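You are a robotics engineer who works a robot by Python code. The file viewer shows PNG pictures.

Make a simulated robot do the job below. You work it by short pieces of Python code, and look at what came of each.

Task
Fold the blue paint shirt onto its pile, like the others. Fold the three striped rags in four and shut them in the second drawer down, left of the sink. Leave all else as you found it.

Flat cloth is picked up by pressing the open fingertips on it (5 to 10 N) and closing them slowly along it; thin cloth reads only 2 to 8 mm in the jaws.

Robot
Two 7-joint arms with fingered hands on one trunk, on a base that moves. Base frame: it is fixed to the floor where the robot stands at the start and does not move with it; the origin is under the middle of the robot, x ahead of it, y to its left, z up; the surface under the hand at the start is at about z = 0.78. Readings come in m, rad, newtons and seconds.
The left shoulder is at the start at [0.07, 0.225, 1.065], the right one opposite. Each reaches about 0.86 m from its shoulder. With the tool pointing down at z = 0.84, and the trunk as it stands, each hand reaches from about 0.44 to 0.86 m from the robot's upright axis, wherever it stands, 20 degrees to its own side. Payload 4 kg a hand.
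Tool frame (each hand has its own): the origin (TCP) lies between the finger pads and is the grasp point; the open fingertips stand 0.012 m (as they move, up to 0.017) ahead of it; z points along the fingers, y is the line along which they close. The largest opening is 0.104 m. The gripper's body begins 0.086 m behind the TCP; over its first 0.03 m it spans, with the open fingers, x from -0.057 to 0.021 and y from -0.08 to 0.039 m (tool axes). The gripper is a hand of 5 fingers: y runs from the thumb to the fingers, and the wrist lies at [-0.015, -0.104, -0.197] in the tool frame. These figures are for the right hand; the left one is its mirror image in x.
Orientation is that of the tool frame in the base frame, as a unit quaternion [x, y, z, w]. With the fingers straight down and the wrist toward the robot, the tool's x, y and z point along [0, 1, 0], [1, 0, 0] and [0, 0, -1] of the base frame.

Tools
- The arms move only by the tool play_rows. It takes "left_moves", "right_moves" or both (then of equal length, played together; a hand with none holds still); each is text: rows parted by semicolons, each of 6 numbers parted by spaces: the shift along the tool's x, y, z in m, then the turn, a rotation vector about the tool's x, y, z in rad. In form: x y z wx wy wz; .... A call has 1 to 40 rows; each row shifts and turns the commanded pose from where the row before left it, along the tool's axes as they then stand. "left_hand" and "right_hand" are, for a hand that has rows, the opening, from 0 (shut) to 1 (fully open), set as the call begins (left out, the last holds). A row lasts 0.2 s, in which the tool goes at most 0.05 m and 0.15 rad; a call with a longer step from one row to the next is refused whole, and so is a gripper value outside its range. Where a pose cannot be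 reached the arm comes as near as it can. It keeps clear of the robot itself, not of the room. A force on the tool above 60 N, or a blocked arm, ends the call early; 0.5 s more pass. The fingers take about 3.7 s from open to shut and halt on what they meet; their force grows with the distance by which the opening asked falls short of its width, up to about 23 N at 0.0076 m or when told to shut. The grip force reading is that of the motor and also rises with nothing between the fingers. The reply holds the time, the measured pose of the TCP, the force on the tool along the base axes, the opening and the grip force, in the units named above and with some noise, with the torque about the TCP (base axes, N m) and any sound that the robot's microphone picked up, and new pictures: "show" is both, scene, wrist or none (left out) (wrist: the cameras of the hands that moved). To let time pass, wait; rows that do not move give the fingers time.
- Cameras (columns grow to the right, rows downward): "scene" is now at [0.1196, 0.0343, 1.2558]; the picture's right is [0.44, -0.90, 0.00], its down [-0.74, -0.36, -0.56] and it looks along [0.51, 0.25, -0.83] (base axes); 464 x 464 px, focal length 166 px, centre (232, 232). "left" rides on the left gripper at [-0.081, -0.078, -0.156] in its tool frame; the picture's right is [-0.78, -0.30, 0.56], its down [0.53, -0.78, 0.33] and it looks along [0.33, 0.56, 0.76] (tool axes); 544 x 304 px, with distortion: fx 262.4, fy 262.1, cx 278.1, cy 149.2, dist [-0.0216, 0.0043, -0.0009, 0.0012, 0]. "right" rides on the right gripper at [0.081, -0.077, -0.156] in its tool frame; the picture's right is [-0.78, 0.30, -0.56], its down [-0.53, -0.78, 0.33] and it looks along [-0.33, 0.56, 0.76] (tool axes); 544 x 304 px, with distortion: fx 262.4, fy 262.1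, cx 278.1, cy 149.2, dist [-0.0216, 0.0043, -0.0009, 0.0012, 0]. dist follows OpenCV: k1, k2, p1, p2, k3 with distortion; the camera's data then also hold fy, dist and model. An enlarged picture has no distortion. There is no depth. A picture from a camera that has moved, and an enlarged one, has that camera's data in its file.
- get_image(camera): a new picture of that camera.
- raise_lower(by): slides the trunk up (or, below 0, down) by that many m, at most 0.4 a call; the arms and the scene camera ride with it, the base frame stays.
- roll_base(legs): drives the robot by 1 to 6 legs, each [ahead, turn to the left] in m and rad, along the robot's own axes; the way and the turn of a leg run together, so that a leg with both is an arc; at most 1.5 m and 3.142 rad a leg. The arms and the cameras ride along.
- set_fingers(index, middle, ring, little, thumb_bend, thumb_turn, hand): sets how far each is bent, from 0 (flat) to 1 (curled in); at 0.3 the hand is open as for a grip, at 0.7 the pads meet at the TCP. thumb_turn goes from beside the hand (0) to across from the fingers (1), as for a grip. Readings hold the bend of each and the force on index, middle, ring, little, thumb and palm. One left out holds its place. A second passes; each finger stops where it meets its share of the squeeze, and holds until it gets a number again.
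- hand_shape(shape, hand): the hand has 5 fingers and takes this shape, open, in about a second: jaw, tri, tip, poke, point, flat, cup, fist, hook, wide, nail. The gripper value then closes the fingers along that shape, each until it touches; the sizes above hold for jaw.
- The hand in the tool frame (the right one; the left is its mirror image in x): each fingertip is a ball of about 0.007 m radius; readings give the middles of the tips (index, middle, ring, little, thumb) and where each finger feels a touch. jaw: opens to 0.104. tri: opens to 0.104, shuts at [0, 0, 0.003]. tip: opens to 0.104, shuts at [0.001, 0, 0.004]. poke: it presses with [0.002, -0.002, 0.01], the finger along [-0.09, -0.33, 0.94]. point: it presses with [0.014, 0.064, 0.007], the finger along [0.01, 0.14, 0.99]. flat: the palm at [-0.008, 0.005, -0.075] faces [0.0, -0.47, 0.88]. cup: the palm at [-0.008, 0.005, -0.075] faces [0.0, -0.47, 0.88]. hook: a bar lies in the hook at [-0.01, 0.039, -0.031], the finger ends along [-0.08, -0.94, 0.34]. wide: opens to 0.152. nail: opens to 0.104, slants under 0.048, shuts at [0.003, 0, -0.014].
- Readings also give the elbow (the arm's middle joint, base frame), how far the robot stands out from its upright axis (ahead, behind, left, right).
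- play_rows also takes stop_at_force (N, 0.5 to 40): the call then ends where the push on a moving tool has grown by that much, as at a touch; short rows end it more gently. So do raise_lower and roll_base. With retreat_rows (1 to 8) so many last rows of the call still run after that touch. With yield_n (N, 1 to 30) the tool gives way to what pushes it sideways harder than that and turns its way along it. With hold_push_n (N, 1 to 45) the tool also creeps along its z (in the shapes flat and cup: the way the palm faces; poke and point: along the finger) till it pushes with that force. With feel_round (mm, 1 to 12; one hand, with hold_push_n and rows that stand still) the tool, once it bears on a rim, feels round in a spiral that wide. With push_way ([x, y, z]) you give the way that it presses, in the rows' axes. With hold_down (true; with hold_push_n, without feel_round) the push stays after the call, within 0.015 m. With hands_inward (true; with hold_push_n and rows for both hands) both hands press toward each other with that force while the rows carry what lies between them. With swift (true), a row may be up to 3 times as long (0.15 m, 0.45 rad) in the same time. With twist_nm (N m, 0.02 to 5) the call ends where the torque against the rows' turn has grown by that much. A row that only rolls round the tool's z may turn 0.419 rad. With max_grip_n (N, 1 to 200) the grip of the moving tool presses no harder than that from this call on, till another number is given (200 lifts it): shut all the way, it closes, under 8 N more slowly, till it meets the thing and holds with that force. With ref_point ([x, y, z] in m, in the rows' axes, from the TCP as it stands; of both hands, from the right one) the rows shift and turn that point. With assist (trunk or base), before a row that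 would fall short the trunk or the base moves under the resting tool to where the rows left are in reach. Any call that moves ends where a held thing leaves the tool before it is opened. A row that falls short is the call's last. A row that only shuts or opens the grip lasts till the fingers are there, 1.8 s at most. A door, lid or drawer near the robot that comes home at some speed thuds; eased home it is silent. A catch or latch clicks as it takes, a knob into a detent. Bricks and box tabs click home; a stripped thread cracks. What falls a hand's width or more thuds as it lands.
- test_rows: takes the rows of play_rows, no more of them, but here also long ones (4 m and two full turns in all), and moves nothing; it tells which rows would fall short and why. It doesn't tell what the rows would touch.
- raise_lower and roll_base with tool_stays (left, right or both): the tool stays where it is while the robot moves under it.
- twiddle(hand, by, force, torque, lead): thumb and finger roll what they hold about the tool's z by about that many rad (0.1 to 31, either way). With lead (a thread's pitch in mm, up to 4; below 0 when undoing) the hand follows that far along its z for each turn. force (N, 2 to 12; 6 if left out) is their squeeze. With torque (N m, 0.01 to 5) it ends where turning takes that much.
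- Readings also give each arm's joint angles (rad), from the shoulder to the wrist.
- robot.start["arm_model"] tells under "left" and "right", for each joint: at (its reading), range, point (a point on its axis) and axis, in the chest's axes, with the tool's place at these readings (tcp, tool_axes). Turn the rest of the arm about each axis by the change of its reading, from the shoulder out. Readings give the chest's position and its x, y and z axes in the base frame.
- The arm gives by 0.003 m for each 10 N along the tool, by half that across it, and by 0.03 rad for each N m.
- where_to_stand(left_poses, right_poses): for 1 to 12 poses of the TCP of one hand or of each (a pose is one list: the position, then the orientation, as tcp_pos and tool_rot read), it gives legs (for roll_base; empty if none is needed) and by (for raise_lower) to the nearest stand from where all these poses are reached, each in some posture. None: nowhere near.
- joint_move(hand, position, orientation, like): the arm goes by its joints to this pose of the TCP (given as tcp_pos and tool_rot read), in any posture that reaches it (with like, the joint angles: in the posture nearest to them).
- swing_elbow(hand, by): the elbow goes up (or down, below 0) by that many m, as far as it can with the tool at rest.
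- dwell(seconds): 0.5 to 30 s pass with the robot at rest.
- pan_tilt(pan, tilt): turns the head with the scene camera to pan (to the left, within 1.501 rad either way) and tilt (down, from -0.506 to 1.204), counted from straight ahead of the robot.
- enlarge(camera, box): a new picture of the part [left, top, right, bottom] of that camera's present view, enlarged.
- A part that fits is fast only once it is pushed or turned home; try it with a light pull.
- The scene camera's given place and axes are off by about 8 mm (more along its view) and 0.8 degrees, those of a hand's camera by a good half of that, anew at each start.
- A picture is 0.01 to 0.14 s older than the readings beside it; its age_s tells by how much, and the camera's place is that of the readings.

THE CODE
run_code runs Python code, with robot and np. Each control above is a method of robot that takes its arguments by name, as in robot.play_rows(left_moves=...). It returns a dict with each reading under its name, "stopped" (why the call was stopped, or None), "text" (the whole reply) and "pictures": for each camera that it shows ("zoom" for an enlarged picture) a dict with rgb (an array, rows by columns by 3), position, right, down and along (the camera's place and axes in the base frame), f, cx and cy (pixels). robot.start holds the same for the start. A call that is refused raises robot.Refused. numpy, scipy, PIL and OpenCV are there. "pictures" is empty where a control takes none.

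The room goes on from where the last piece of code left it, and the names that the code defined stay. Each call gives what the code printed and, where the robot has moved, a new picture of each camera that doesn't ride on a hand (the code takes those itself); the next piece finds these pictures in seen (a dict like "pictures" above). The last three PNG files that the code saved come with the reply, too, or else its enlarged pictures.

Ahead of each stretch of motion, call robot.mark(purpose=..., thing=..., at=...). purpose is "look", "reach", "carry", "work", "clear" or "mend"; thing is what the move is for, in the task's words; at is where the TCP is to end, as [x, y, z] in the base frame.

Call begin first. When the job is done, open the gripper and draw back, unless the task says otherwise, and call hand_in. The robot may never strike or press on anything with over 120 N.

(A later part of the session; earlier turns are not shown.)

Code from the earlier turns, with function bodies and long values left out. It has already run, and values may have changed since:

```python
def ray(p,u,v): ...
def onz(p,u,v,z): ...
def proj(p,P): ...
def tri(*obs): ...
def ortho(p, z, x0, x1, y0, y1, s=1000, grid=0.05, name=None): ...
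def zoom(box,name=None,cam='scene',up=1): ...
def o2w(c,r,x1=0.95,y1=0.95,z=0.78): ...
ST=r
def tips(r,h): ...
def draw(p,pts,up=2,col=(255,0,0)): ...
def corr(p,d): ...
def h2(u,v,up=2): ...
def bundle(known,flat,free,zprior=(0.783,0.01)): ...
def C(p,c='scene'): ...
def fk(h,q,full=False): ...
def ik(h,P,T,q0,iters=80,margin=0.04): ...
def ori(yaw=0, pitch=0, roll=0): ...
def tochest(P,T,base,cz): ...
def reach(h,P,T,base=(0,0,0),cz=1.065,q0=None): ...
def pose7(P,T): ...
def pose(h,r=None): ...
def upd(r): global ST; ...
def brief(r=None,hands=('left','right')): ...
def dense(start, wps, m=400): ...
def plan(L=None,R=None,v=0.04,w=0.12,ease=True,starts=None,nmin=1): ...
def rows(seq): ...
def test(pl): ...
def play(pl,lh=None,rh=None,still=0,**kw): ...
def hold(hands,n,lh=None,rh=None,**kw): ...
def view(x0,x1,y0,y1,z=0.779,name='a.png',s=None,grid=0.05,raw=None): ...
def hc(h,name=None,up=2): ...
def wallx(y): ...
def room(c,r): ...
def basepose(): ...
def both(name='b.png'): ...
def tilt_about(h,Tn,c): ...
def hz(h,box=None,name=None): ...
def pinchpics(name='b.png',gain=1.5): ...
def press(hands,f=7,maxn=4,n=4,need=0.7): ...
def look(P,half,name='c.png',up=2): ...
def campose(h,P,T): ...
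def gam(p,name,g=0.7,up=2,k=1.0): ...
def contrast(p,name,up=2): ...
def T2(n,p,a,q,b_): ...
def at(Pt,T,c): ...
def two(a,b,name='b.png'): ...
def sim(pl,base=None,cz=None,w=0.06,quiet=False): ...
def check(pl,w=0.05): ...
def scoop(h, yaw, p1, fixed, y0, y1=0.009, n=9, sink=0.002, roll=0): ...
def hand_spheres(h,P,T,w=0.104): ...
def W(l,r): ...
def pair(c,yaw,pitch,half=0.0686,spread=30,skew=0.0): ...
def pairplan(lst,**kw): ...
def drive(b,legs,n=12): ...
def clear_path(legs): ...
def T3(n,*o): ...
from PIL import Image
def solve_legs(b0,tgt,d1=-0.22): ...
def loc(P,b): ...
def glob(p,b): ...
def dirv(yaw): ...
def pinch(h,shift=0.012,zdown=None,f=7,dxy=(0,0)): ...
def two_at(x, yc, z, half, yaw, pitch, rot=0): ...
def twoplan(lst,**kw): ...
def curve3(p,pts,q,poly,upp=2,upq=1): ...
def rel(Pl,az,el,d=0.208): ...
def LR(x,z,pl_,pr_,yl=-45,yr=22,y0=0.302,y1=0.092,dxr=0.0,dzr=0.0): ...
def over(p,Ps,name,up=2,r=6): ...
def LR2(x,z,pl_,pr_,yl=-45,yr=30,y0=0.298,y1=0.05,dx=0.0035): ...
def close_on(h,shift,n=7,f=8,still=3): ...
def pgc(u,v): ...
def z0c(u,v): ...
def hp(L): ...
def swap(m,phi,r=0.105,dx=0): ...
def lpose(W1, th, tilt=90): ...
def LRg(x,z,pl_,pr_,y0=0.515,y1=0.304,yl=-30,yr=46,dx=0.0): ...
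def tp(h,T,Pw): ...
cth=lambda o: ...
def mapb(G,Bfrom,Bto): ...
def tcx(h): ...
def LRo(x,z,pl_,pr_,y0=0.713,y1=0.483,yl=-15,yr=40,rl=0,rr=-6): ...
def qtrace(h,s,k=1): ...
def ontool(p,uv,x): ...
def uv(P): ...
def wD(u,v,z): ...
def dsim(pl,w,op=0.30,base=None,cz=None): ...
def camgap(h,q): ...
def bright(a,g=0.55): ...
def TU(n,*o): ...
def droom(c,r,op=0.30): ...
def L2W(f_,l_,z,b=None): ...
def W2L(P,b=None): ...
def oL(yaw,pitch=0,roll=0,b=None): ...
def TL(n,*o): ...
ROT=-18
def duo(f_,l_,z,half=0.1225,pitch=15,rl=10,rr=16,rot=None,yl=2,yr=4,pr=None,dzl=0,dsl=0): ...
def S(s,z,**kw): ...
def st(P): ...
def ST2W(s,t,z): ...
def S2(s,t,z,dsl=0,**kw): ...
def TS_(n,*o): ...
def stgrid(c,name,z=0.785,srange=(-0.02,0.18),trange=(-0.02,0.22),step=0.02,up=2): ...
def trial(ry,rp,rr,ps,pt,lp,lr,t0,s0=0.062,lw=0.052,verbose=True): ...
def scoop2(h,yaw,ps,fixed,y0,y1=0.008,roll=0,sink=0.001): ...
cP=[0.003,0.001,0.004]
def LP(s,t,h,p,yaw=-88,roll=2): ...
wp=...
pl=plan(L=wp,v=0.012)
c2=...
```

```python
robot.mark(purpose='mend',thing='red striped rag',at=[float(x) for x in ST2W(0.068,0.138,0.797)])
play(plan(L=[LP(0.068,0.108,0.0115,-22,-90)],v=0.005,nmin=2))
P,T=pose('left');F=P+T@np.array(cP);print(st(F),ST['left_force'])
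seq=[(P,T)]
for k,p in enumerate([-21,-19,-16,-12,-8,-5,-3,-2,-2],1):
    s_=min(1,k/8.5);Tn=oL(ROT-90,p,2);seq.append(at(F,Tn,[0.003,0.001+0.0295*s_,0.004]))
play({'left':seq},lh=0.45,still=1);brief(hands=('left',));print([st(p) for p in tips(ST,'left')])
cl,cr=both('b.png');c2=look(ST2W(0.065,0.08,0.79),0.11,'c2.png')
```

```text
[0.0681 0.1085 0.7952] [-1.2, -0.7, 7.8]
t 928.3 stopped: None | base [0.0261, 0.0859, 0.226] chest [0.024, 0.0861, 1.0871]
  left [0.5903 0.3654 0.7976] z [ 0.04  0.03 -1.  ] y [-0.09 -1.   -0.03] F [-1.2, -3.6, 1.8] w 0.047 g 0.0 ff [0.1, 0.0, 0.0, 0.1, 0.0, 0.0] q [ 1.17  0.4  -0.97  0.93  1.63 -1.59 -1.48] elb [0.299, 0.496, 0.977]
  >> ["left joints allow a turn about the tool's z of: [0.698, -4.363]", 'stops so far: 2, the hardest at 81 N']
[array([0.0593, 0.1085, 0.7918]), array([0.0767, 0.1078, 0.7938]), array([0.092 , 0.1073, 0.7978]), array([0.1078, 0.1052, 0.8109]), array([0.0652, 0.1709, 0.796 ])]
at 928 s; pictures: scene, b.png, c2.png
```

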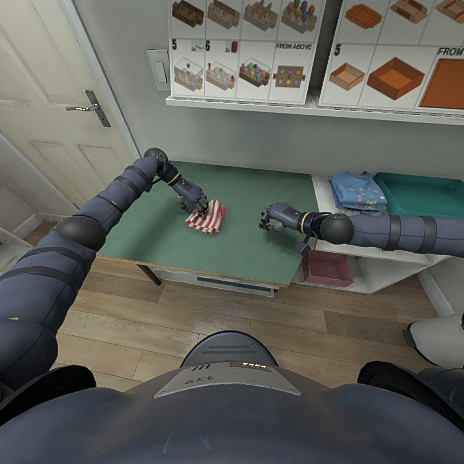

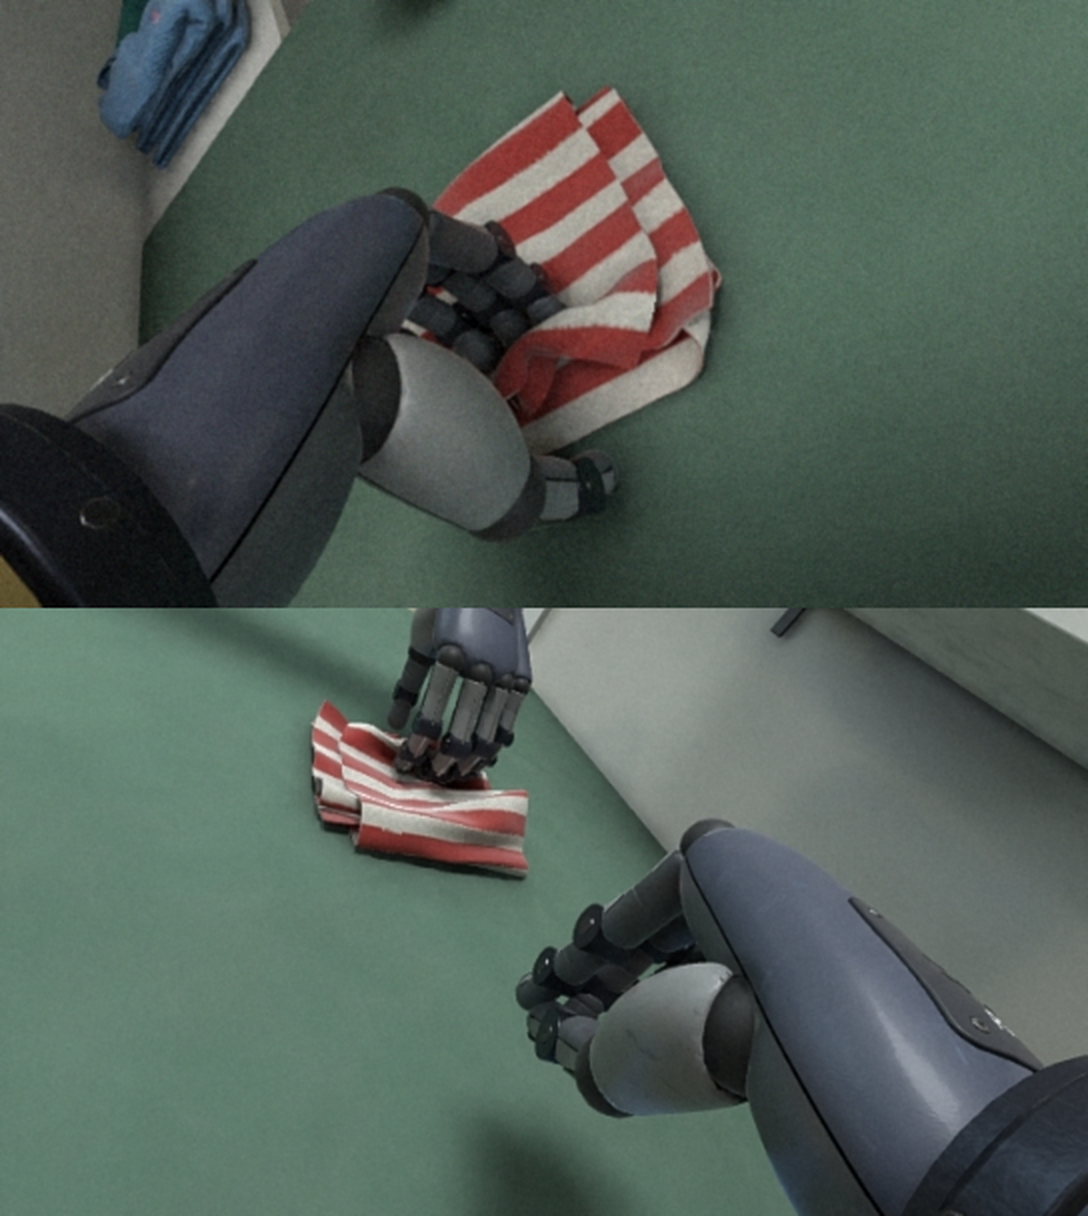

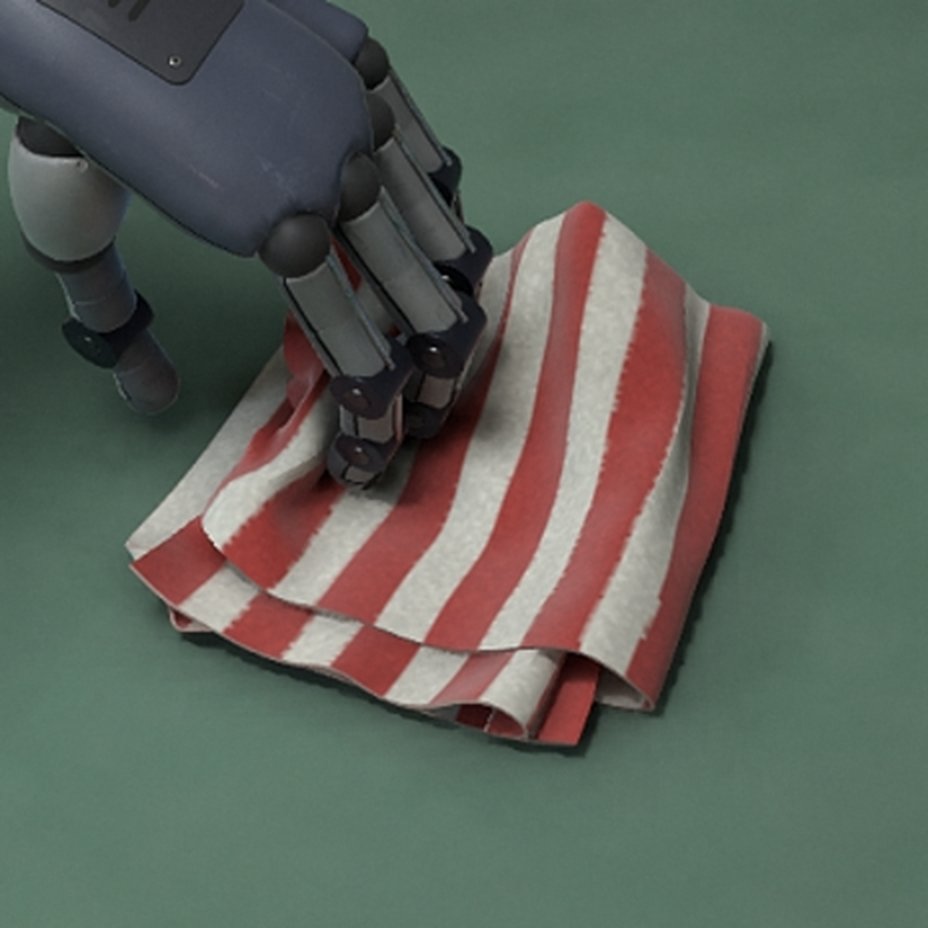

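```python
TR=oL(50,38,3)
cM=[-0.010,0.004,0.004]  # middle fingertip when shut
R_=[at(ST2W(0.075,-0.04,0.845),oL(47,33,3),cM),at(ST2W(0.112,0.040,0.826),TR,cM),at(ST2W(0.116,0.052,0.806),TR,cM),at(ST2W(0.115,0.046,0.7925),TR,cM)]
pl=plan(R=R_,v=0.022,w=0.08)
pl2=plan(R=[at(ST2W(0.113,0.030,0.7915),TR,cM),at(ST2W(0.108,0.008,0.7912),TR,cM)],v=0.007,starts={'right':pl['right'][-1]})
full={'right':pl['right']+pl2['right'][1:]}
ok=check(full,w=W(0.047,0.0));qtrace('right',full['right'],3)
P,T=R_[-1];print([st(P+T@np.array(c)) for c in ST['right_fingertips']])
```

```text
right err 0.0002 at 18/20 {'wall': (0.315, 12, 5), 'shelf': (0.212, 10, 7), 'tips': (-0.005, 20, 3), 'table': (0.008, 20, 8)} q end [ 1.12  0.64 -1.57  1.6  -0.23 -0.09  1.48]
hands apart 0.013 at row 12 (5,4)
20 rows: ['every row is in reach']
NOT PLAYED
0 [0.533 0.084 0.851] 0.0 [ 1.69  1.08 -2.09  2.2   0.17 -0.34  1.4 ]
3 [0.55  0.132 0.85 ] 0.0 [ 1.56  0.95 -1.96  2.09  0.08 -0.34  1.47]
6 [0.574 0.189 0.846] 0.0 [ 1.44  0.8  -1.83  1.92 -0.01 -0.29  1.51]
9 [0.605 0.241 0.837] 0.0 [ 1.33  0.64 -1.73  1.7  -0.09 -0.2   1.53]
12 [0.622 0.272 0.8  ] 0.0 [ 1.17  0.52 -1.6   1.5  -0.19 -0.11  1.5 ]
15 [0.619 0.258 0.793] 0.0 [ 1.14  0.56 -1.58  1.53 -0.21 -0.1   1.49]
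18 [0.613 0.238 0.792] 0.0 [ 1.12  0.62 -1.57  1.58 -0.22 -0.09  1.48]
20 [0.61  0.231 0.792] 0.0 [ 1.12  0.64 -1.57  1.6  -0.23 -0.09  1.48]
[array([0.0992, 0.0533, 0.7924]), array([0.116 , 0.0445, 0.7914]), array([0.1304, 0.0379, 0.7955]), array([0.1437, 0.0271, 0.8049]), array([0.1038, 0.0427, 0.7912])]
at 928 s; pictures: scene
```

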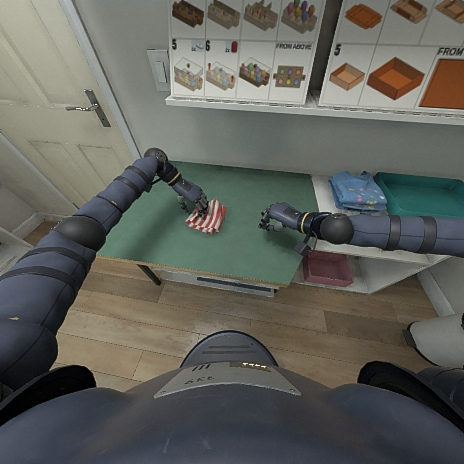

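```python
TR=oL(48,35,4)
R_=[at(ST2W(0.075,-0.04,0.845),oL(46,31,3),cM),at(ST2W(0.112,0.040,0.826),TR,cM),at(ST2W(0.116,0.051,0.806),TR,cM),at(ST2W(0.115,0.046,0.7925),TR,cM)]
pl=plan(R=R_,v=0.022,w=0.08)
pl2=plan(R=[at(ST2W(0.113,0.030,0.7915),TR,cM),at(ST2W(0.108,0.010,0.7912),TR,cM)],v=0.007,starts={'right':pl['right'][-1]})
full={'right':pl['right']+pl2['right'][1:]}
if check(full,w=W(0.047,0.0)):
    robot.mark(purpose='mend',thing='red striped rag',at=[float(x) for x in full['right'][-1][0]])
    hold(['left'],3,hold_push_n=7,hold_down=True);print(ST['left_force'],st(tips(ST,'left')[0]))
    play(full);brief();print([st(p) for p in tips(ST,'right')])
    cl,cr=both('b.png');c2=look(ST2W(0.065,0.08,0.79),0.11,'c2.png')
```

```text
right err 0.0002 at 18/20 {'wall': (0.314, 12, 5), 'shelf': (0.21, 10, 7), 'tips': (-0.005, 19, 3), 'table': (0.013, 20, 8)} q end [ 1.21  0.63 -1.67  1.62 -0.13 -0.15  1.49]
hands apart 0.011 at row 12 (5,4)
20 rows: ['every row is in reach']
[0.2, -1.2, 6.2] [0.0598 0.1082 0.7895]
t 933.6 stopped: None | base [0.0261, 0.0859, 0.226] chest [0.0233, 0.0863, 1.0862]
  left [0.5902 0.3655 0.7955] z [ 0.04  0.02 -1.  ] y [-0.09 -1.   -0.03] F [-1.0, -1.4, 5.9] w 0.0468 g 0.1 ff [0.0, 0.0, 0.0, 0.0, 0.0, 0.1] q [ 1.17  0.39 -0.97  0.92  1.63 -1.59 -1.48] elb [0.299, 0.496, 0.975]
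  right [0.6099 0.2332 0.7931] z [ 0.22  0.53 -0.82] y [0.4  0.72 0.57] F [0.4, -0.4, 1.4] w 0.0 g 16.7 ff [0.0, 0.0, 0.1, 0.1, 0.1, 0.0] q [ 1.21  0.63 -1.67  1.62 -0.12 -0.16  1.48] elb [0.436, -0.232, 0.986]
  >> ["right joints allow a turn about the tool's z of: [3.142, -5.061]", 'stops so far: 2, the hardest at 81 N']
[array([0.0927, 0.0178, 0.7924]), array([0.1087, 0.0089, 0.7908]), array([ 0.1219, -0.0017,  0.791 ]), array([ 0.1346, -0.0132,  0.8009]), array([0.0989, 0.0096, 0.7942])]
at 934 s; pictures: scene, b.png, c2.png
```

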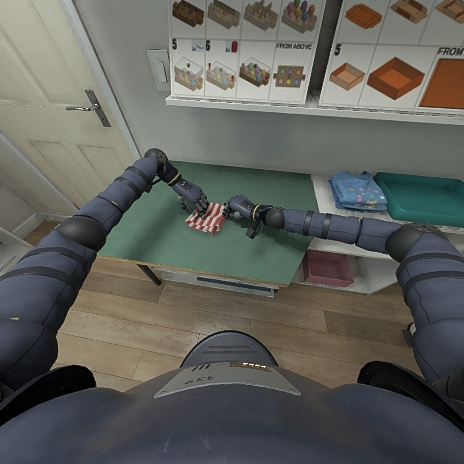

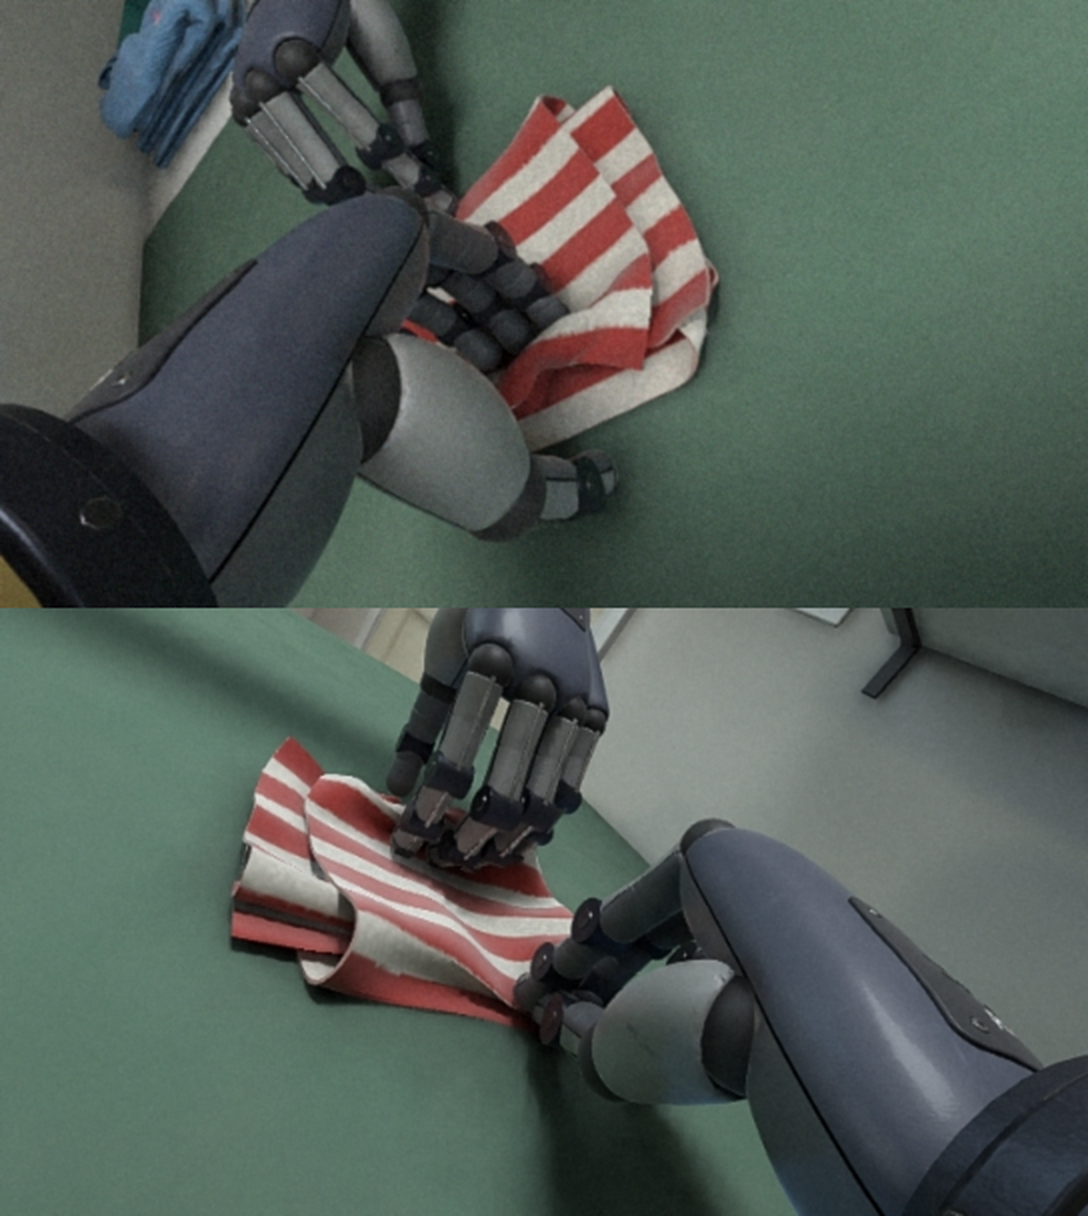

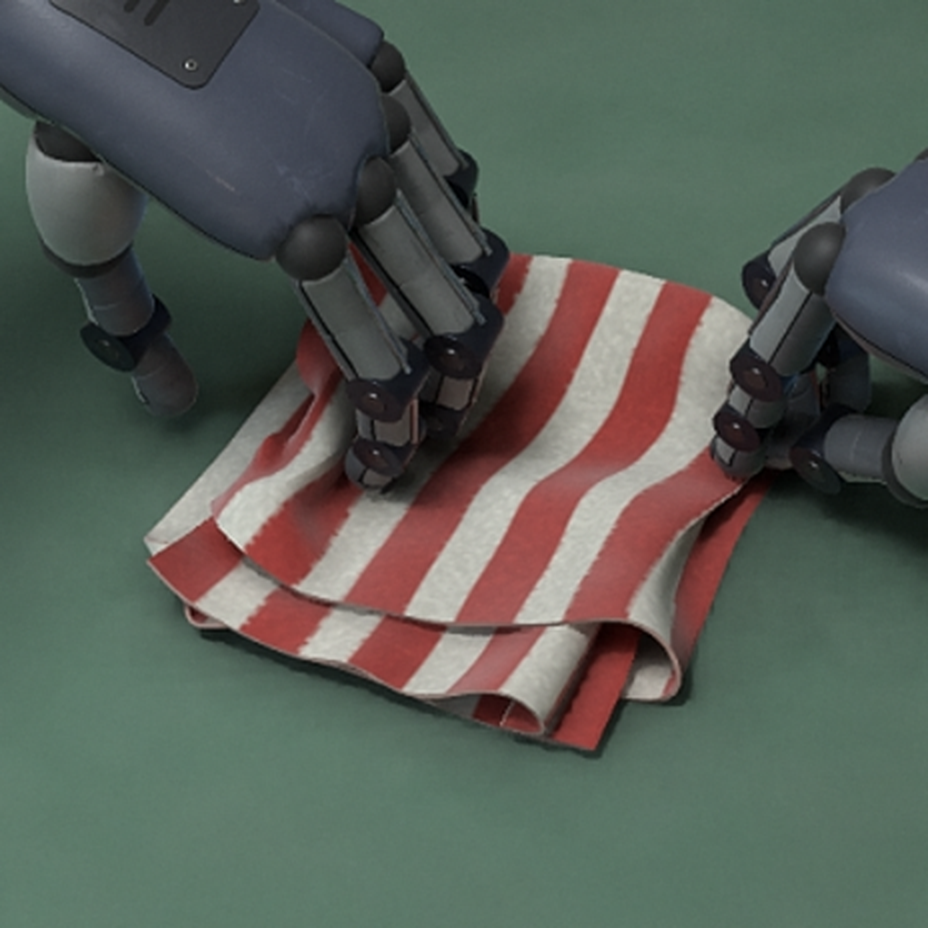

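```python
robot.mark(purpose='mend',thing='red striped rag',at=[float(x) for x in ST2W(0.07,0.2,0.83)])
hold(['right'],3,hold_push_n=6,push_way=[float(x) for x in pose('right')[1].T@np.array([0,0,-1.])],hold_down=True);print(ST['right_force'])
TL2=oL(ROT-90,-5,0.5);cLf=[0.003,0.0305,0.004]
wp=[at(ST2W(0.069,0.110,0.7922),oL(ROT-90,-3,1.5),cLf),at(ST2W(0.071,0.130,0.7918),TL2,cLf),at(ST2W(0.072,0.152,0.7918),TL2,cLf),at(ST2W(0.072,0.166,0.797),TL2,cLf),at(ST2W(0.066,0.176,0.825),oL(ROT-88,-5,2),cLf)]
pl=plan(L=wp,v=0.007)
play(pl);brief()
cl,cr=both('b.png');c2=look(ST2W(0.065,0.08,0.79),0.11,'c2.png');stgrid(c2,'g.png',z=0.788,srange=(-0.0,0.16),trange=(-0.02,0.18))
```

```text
[-0.2, -1.0, 4.7]
t 938.6 stopped: None | base [0.0261, 0.0859, 0.226] chest [0.0232, 0.0863, 1.0862]
  left [0.5913 0.4331 0.8281] z [ 0.04  0.09 -0.99] y [-0.05 -0.99 -0.1 ] F [-0.1, -1.8, -0.5] w 0.0461 g 0.0 ff [0.0, 0.1, 0.0, 0.0, 0.0, 0.0] q [ 1.25  0.45 -0.95  0.86  1.59 -1.67 -1.52] elb [0.296, 0.514, 1.0]
  right [0.6097 0.2338 0.7904] z [ 0.22  0.53 -0.82] y [0.39 0.72 0.58] F [0.5, -0.6, 6.2] w 0.0 g 15.8 ff [0.0, 0.0, 0.1, 0.0, 0.0, 0.1] q [ 1.2   0.62 -1.66  1.62 -0.13 -0.15  1.47] elb [0.435, -0.231, 0.982]
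  >> ["left joints allow a turn about the tool's z of: [0.524, -4.363]", 'stops so far: 2, the hardest at 81 N']
at 939 s; pictures: scene, b.png, c2.png, g.png
```

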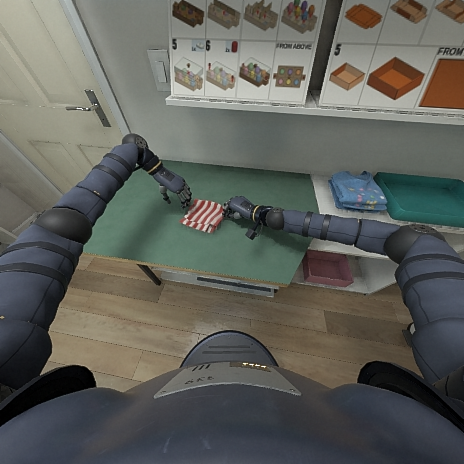

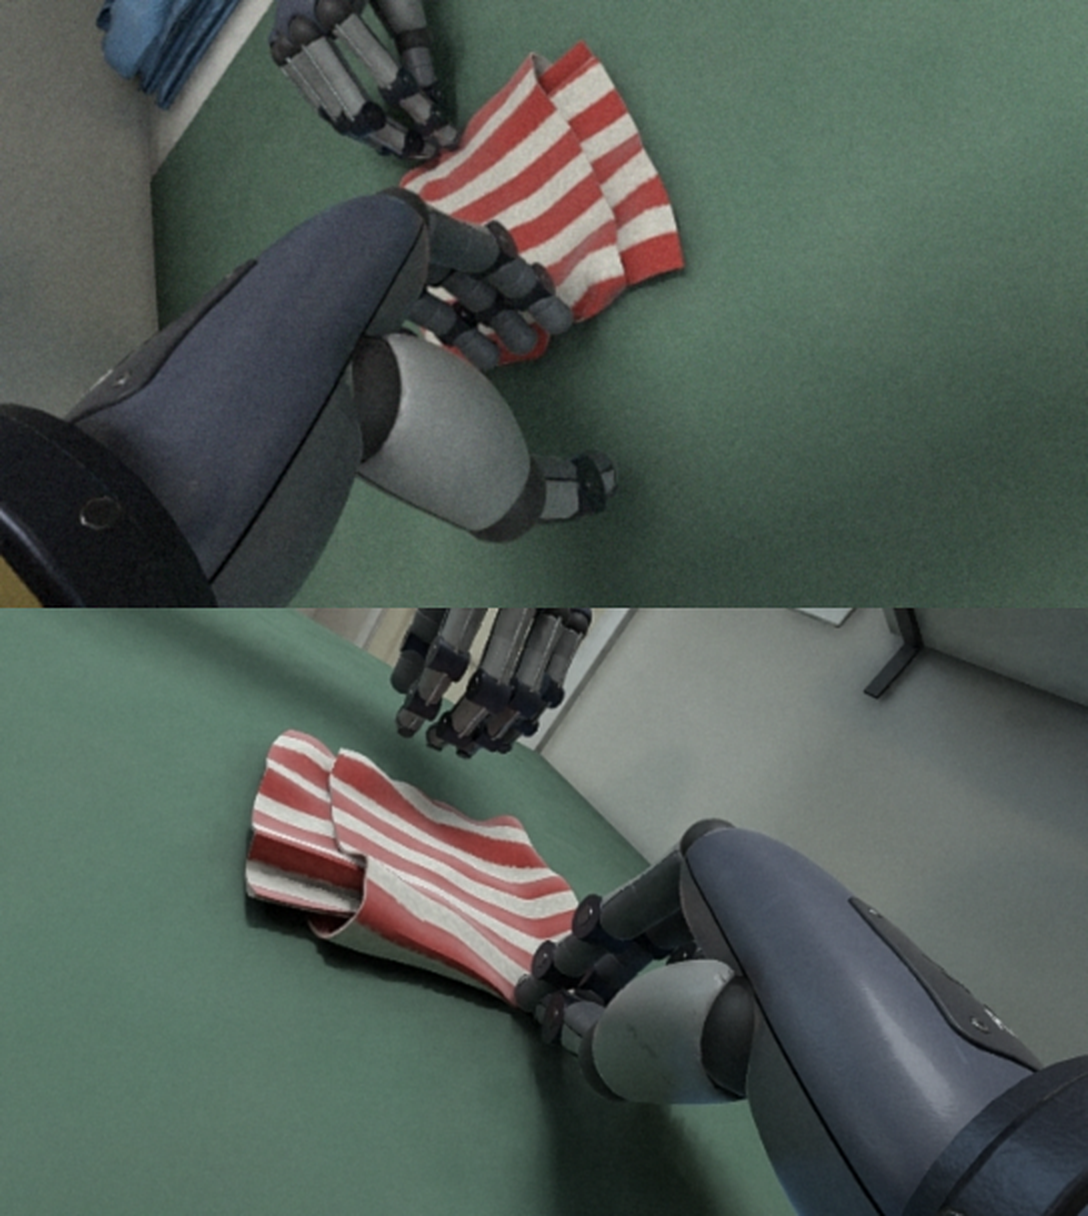

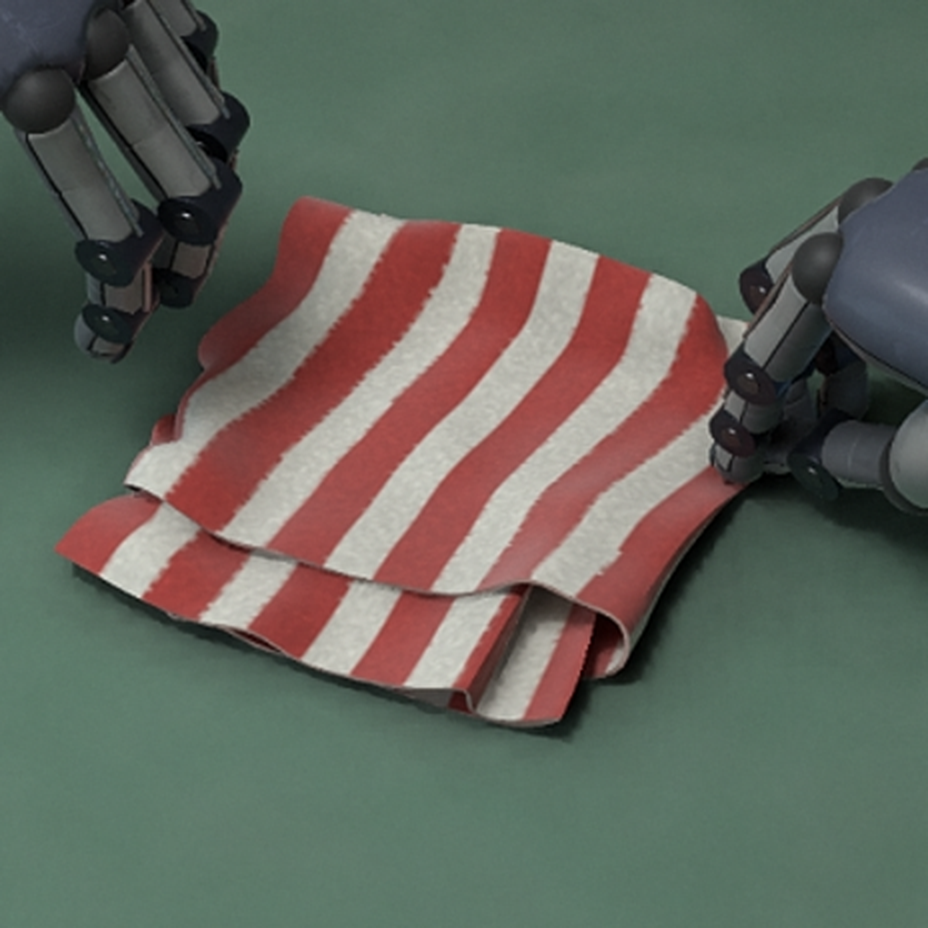

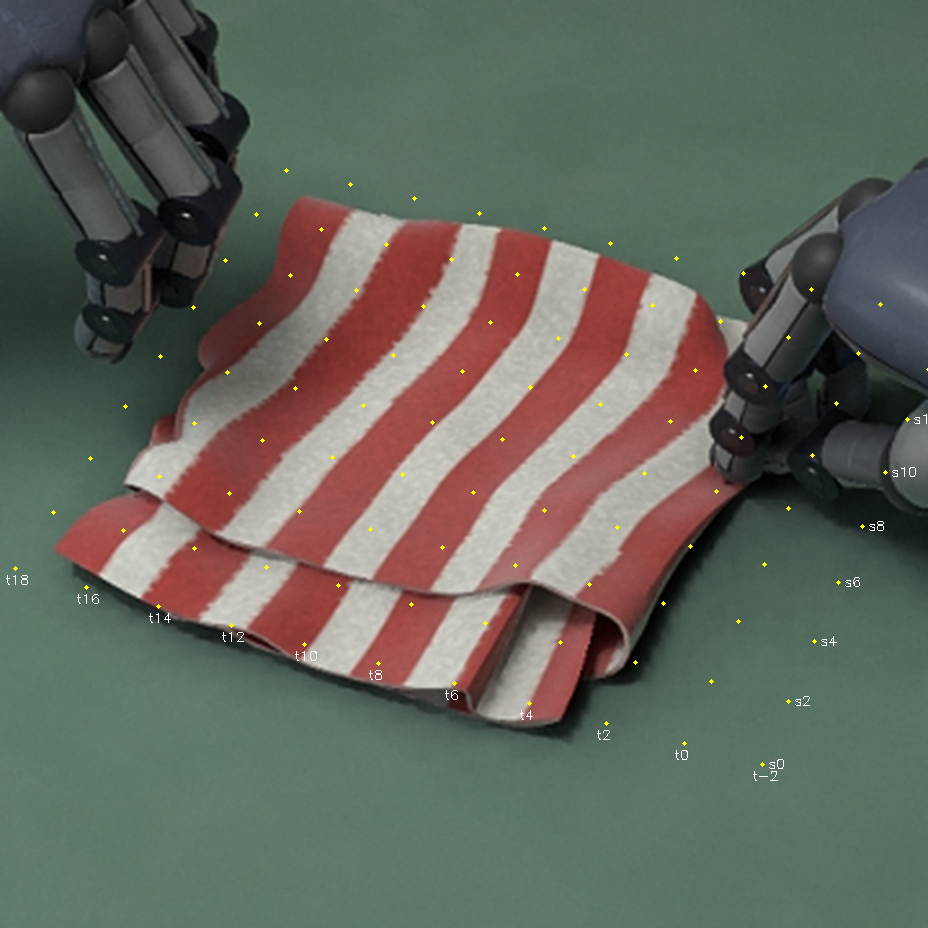

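```python
TG=oL(70,2.3,3);cF=[-0.002,0.0345,0.004]
P,T=pose('right')
R_=[(P+[0,0,0.022],T),at(ST2W(0.088,0.058,0.835),oL(60,16,3),cF),at(ST2W(0.080,0.071,0.818),TG,cF),at(ST2W(0.080,0.071,0.7935),TG,cF)]
pl=plan(R=R_,v=0.016,w=0.07)
sim(pl,w=W(0.046,0.055));qtrace('right',pl['right'],2)
print(robot.test_rows(right_moves='; '.join(rows(pl['right'])))['text'])
```

```text
right err 0.0003 at 14/15 {'wall': (0.322, 3, 5), 'shelf': (0.162, 13, 11), 'tips': (-0.023, 0, 3), 'table': (0.01, 0, 8)} q end [ 1.89  0.05 -2.52  1.25  0.08  0.42  1.94]
hands apart 0.052 at row 13 (4,4)
0 [0.61  0.234 0.79 ] 0.0 [ 1.2   0.62 -1.66  1.62 -0.13 -0.15  1.47]
2 [0.61  0.234 0.813] 0.0 [ 1.28  0.64 -1.71  1.65 -0.08 -0.17  1.48]
4 [0.606 0.237 0.822] 0.0 [ 1.53  0.57 -1.96  1.64  0.09 -0.11  1.51]
6 [0.598 0.244 0.827] 0.0 [ 1.73  0.46 -2.18  1.6   0.21 -0.03  1.57]
8 [0.594 0.251 0.829] 0.0 [ 1.87  0.31 -2.35  1.53  0.29  0.11  1.66]
10 [0.593 0.258 0.828] 0.0 [ 1.95  0.17 -2.49  1.43  0.32  0.26  1.74]
12 [0.593 0.263 0.823] 0.0 [ 1.95  0.07 -2.53  1.31  0.14  0.4   1.93]
14 [0.593 0.263 0.801] 0.0 [ 1.9   0.05 -2.52  1.26  0.09  0.43  1.95]
15 [0.593 0.263 0.796] 0.0 [ 1.89  0.05 -2.52  1.25  0.08  0.42  1.94]
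every row is in reach
right fingertips at the last pose, as now bent (base frame): [[0.586, 0.269, 0.79], [0.604, 0.265, 0.789], [0.62, 0.259, 0.792], [0.637, 0.259, 0.803], [0.594, 0.265, 0.793]]
at 939 s; pictures: scene
```

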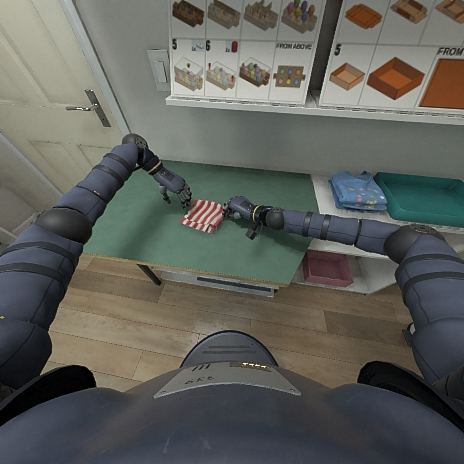

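```python
robot.mark(purpose='reach',thing='red striped rag',at=[float(x) for x in R_[-1][0]])
play(pl,rh=0.53)
if not ST['stopped']: press(['right'],f=8)
brief();print([st(p) for p in tips(ST,'right')],ST['right_fingertips'])
cl,cr=both('b.png');c2=look(ST2W(0.065,0.07,0.79),0.11,'c2.png')
```

```text
t 943.4 stopped: None | base [0.0261, 0.0859, 0.226] chest [0.0232, 0.0861, 1.0865]
  left [0.5915 0.433  0.8275] z [ 0.04  0.09 -0.99] y [-0.05 -0.99 -0.1 ] F [-1.8, 0.4, 1.7] w 0.0461 g 0.1 ff [0.1, 0.0, 0.1, 0.0, 0.0, 0.0] q [ 1.24  0.45 -0.95  0.85  1.59 -1.67 -1.52] elb [0.296, 0.513, 1.0]
  right [0.5938 0.2632 0.793 ] z [-0.05  0.05 -1.  ] y [0.12 0.99 0.05] F [0.1, -1.6, 7.0] w 0.0542 g 0.1 ff [0.0, 0.0, 0.0, 0.1, 0.4, 0.0] q [ 1.86  0.07 -2.49  1.25  0.02  0.42  1.98] elb [0.457, -0.056, 1.166]
  >> ["right joints allow a turn about the tool's z of: [0.175, -0.873]", 'stops so far: 2, the hardest at 81 N']
[array([0.0728, 0.0719, 0.7908]), array([0.0902, 0.0701, 0.7912]), array([0.1061, 0.0706, 0.7929]), array([0.1241, 0.0727, 0.8046]), array([0.0766, 0.0014, 0.7889])] [[0.0064, 0.0345, 0.0042], [-0.011, 0.0334, 0.0028], [-0.0267, 0.0346, 0.0003], [-0.044, 0.0378, -0.0122], [0.0002, -0.0358, 0.0024]]
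at 943 s; pictures: scene, b.png, c2.png
```

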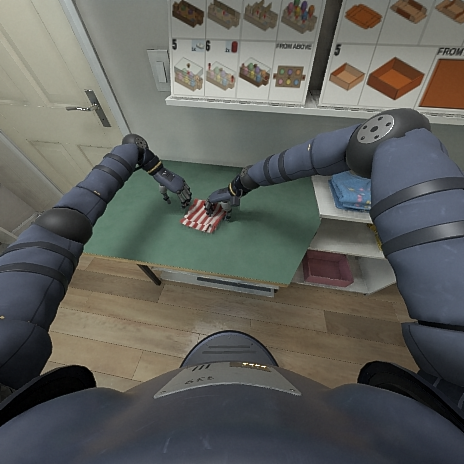

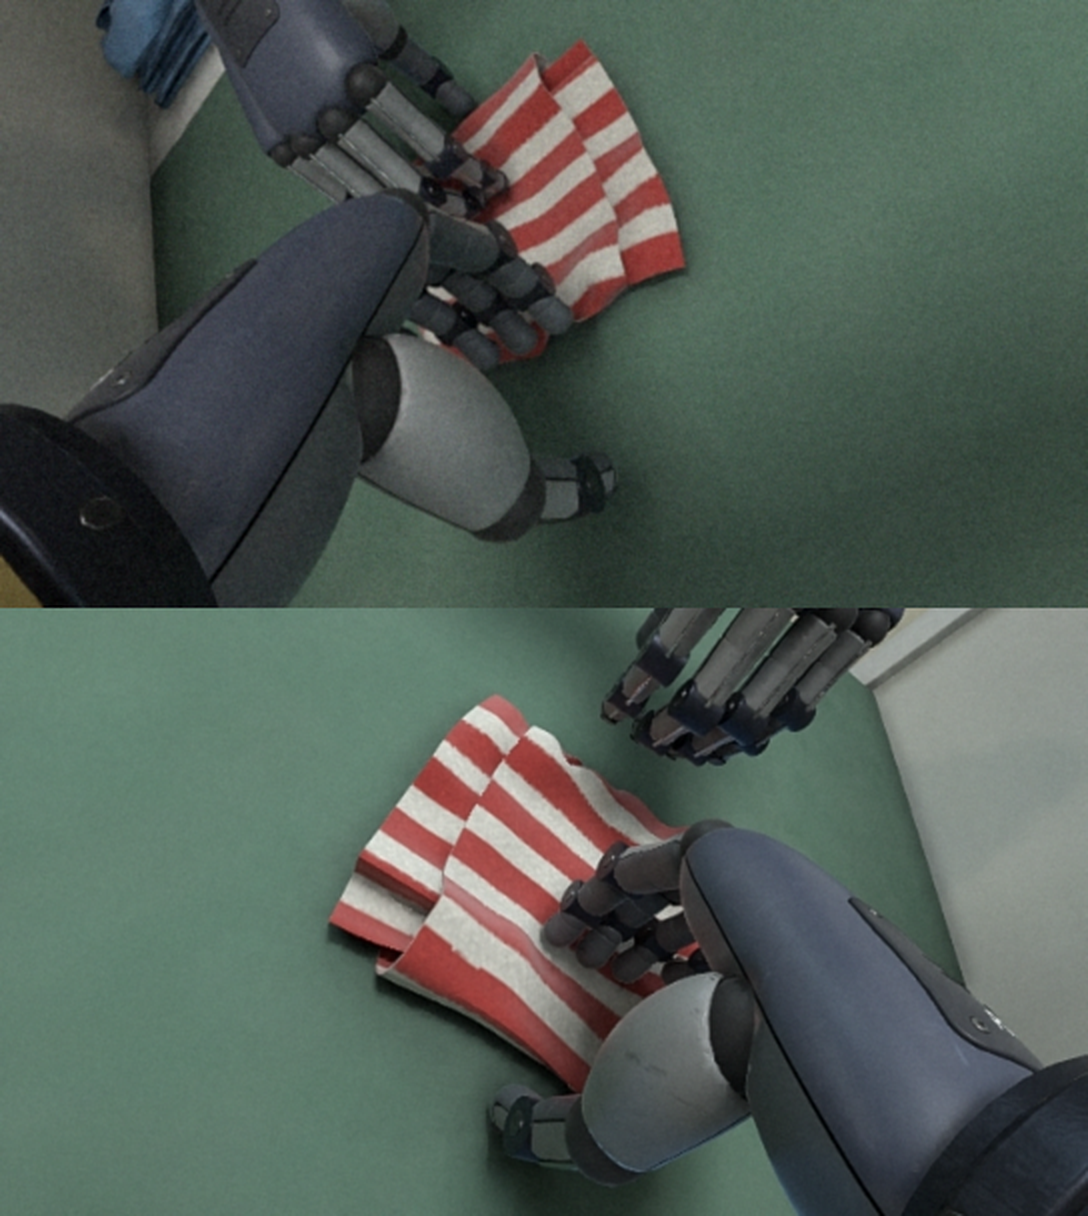

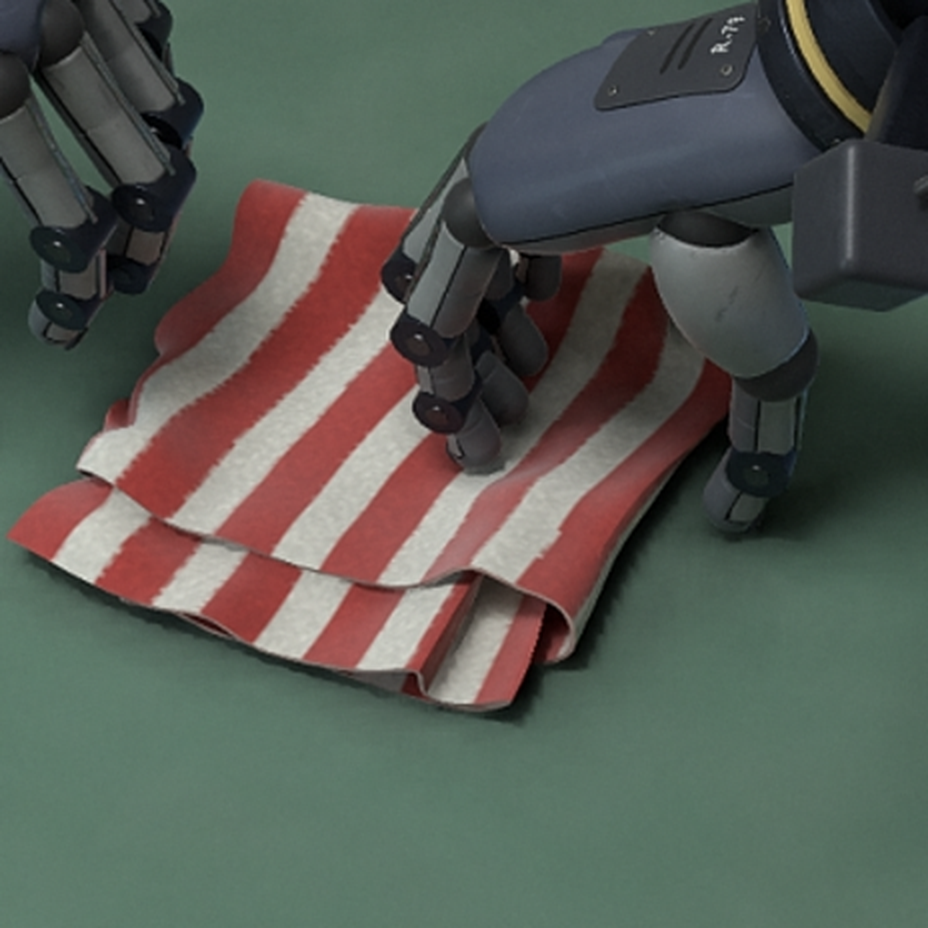

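```python
robot.mark(purpose='reach',thing='red striped rag',at=[float(x) for x in ST2W(0.078,0.065,0.793)])
pl=scoop2('right',70,[3.2,3.5,3.8,4.2,4.7,5.3,6.0,6.8,7.5,8],'fingers',0.0345,y1=0.006,roll=3)
play(pl,rh=0,still=3,hold_push_n=8);brief(hands=('right',));print(ST['right_fingertips'],[st(p) for p in tips(ST,'right')])
cl,cr=both('b.png');c2=look(ST2W(0.065,0.07,0.79),0.11,'c2.png')
```

```text
t 946.5 stopped: None | base [0.0261, 0.0859, 0.226] chest [0.0234, 0.0861, 1.0865]
  right [0.5979 0.2899 0.7958] z [-0.04  0.14 -0.99] y [0.12 0.98 0.13] F [2.3, -0.6, 6.3] w 0.0 g 15.6 ff [0.0, 0.0, 0.0, 0.0, 0.0, 0.0] q [ 1.8   0.08 -2.41  1.2   0.03  0.39  1.92] elb [0.462, -0.057, 1.147]
  >> ["right joints allow a turn about the tool's z of: [0.349, -0.873]", 'stops so far: 2, the hardest at 81 N']
[[0.0062, 0.0004, 0.0035], [-0.0105, 0.001, 0.0051], [-0.0265, 0.0005, 0.0009], [-0.0424, 0.0024, -0.0122], [0.0004, -0.0159, 0.0037]] [array([0.0734, 0.065 , 0.7927]), array([0.09  , 0.0654, 0.7903]), array([0.1062, 0.064 , 0.7936]), array([0.1228, 0.0635, 0.806 ]), array([0.0787, 0.0487, 0.79  ])]
at 946 s; pictures: scene, b.png, c2.png
```

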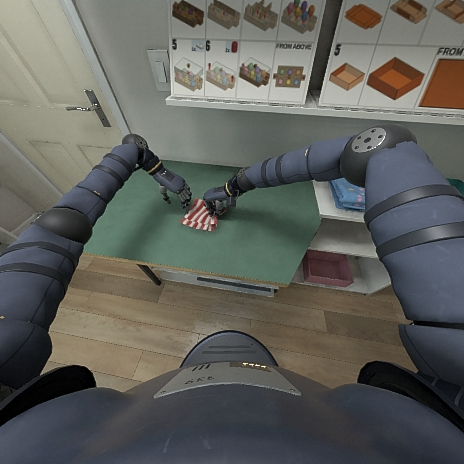

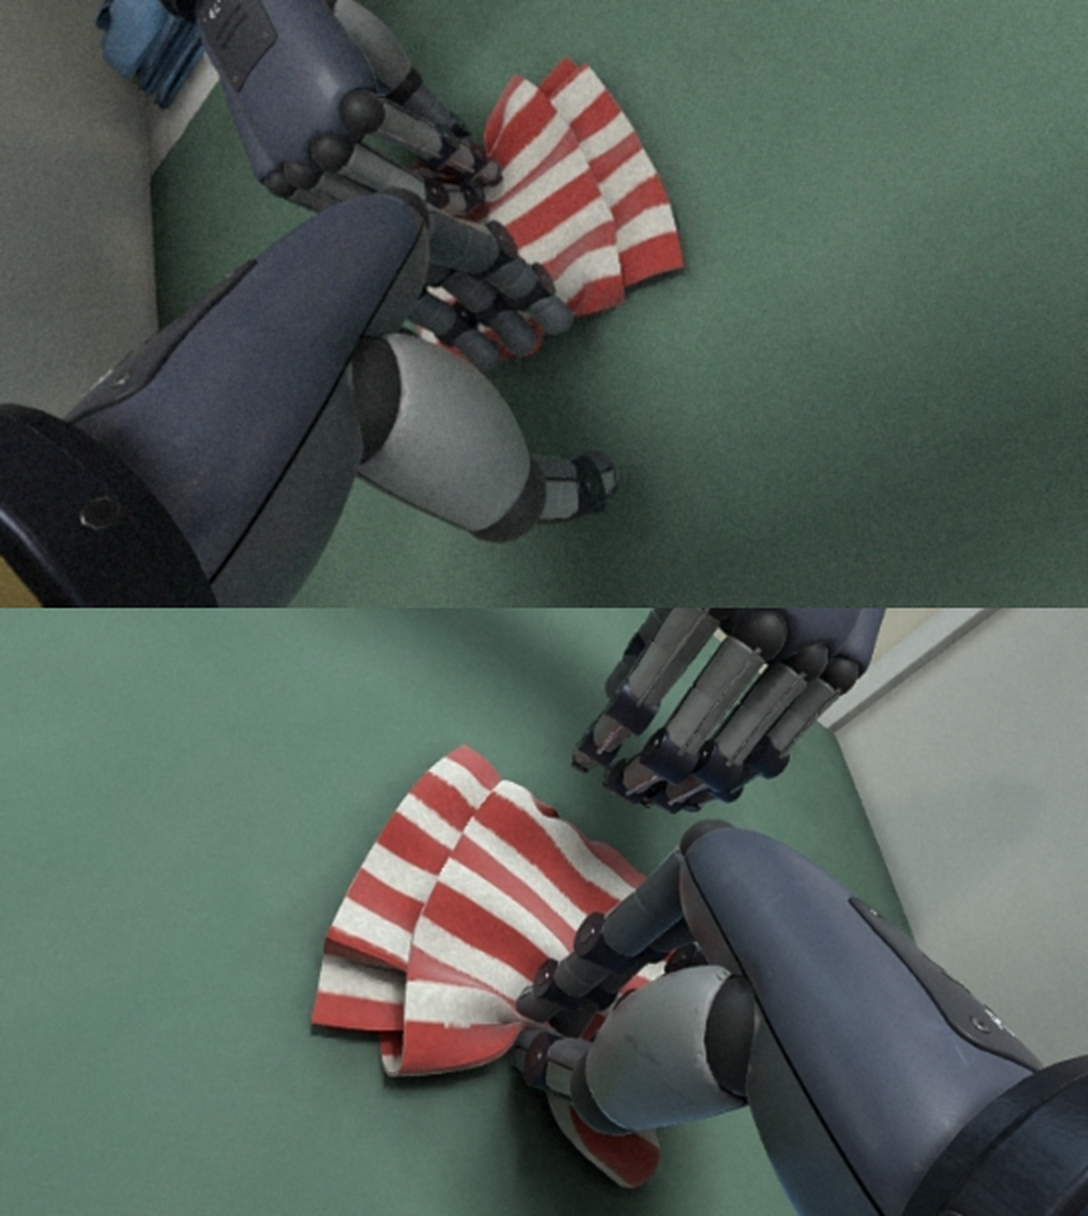

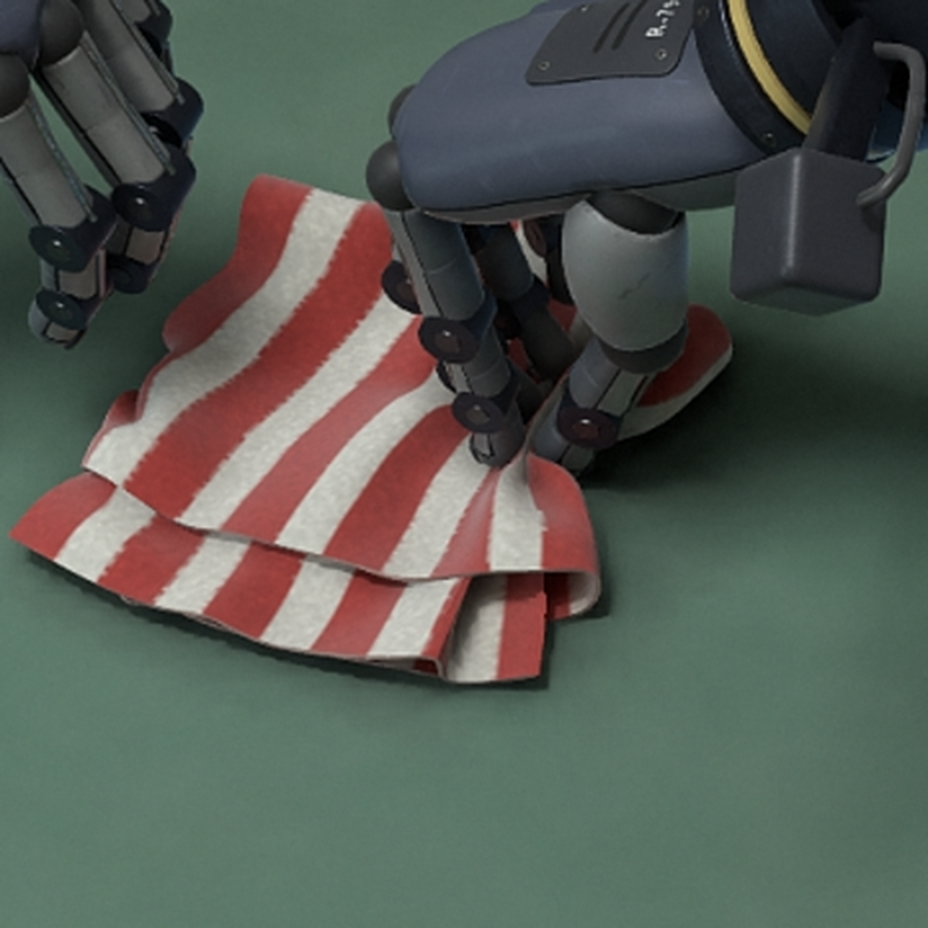

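```python
robot.mark(purpose='carry',thing='red striped rag',at=[float(x) for x in ST2W(0.078,0.07,0.84)])
P,T=pose('right')
pl=plan(R=[(ST2W(0.079,0.064,0.808),oL(70,8,3)),(ST2W(0.079,0.070,0.845),oL(66,10,3))],v=0.009)
play(pl);brief(hands=('right',));print(ST['right_fingertips'])
cl,cr=both('b.png');c2=look(ST2W(0.065,0.07,0.81),0.11,'c2.png')
```

```text
t 948.2 stopped: None | base [0.0261, 0.0859, 0.226] chest [0.0239, 0.0865, 1.0869]
  right [0.5959 0.2969 0.841 ] z [-0.02  0.18 -0.98] y [0.19 0.97 0.17] F [2.3, -0.3, 0.7] w 0.0 g 16.1 ff [0.1, 0.0, 0.0, 0.0, 0.0, 0.0] q [ 1.87  0.14 -2.34  1.3  -0.16  0.33  2.16] elb [0.46, -0.075, 1.171]
  >> ["right joints allow a turn about the tool's z of: [0.349, -1.047]", 'stops so far: 2, the hardest at 81 N']
[[0.0062, 0.0004, 0.0035], [-0.01, 0.002, 0.0044], [-0.0265, 0.0005, 0.0009], [-0.0424, 0.0024, -0.0122], [0.0004, -0.0159, 0.0037]]
at 948 s; pictures: scene, b.png, c2.png
```

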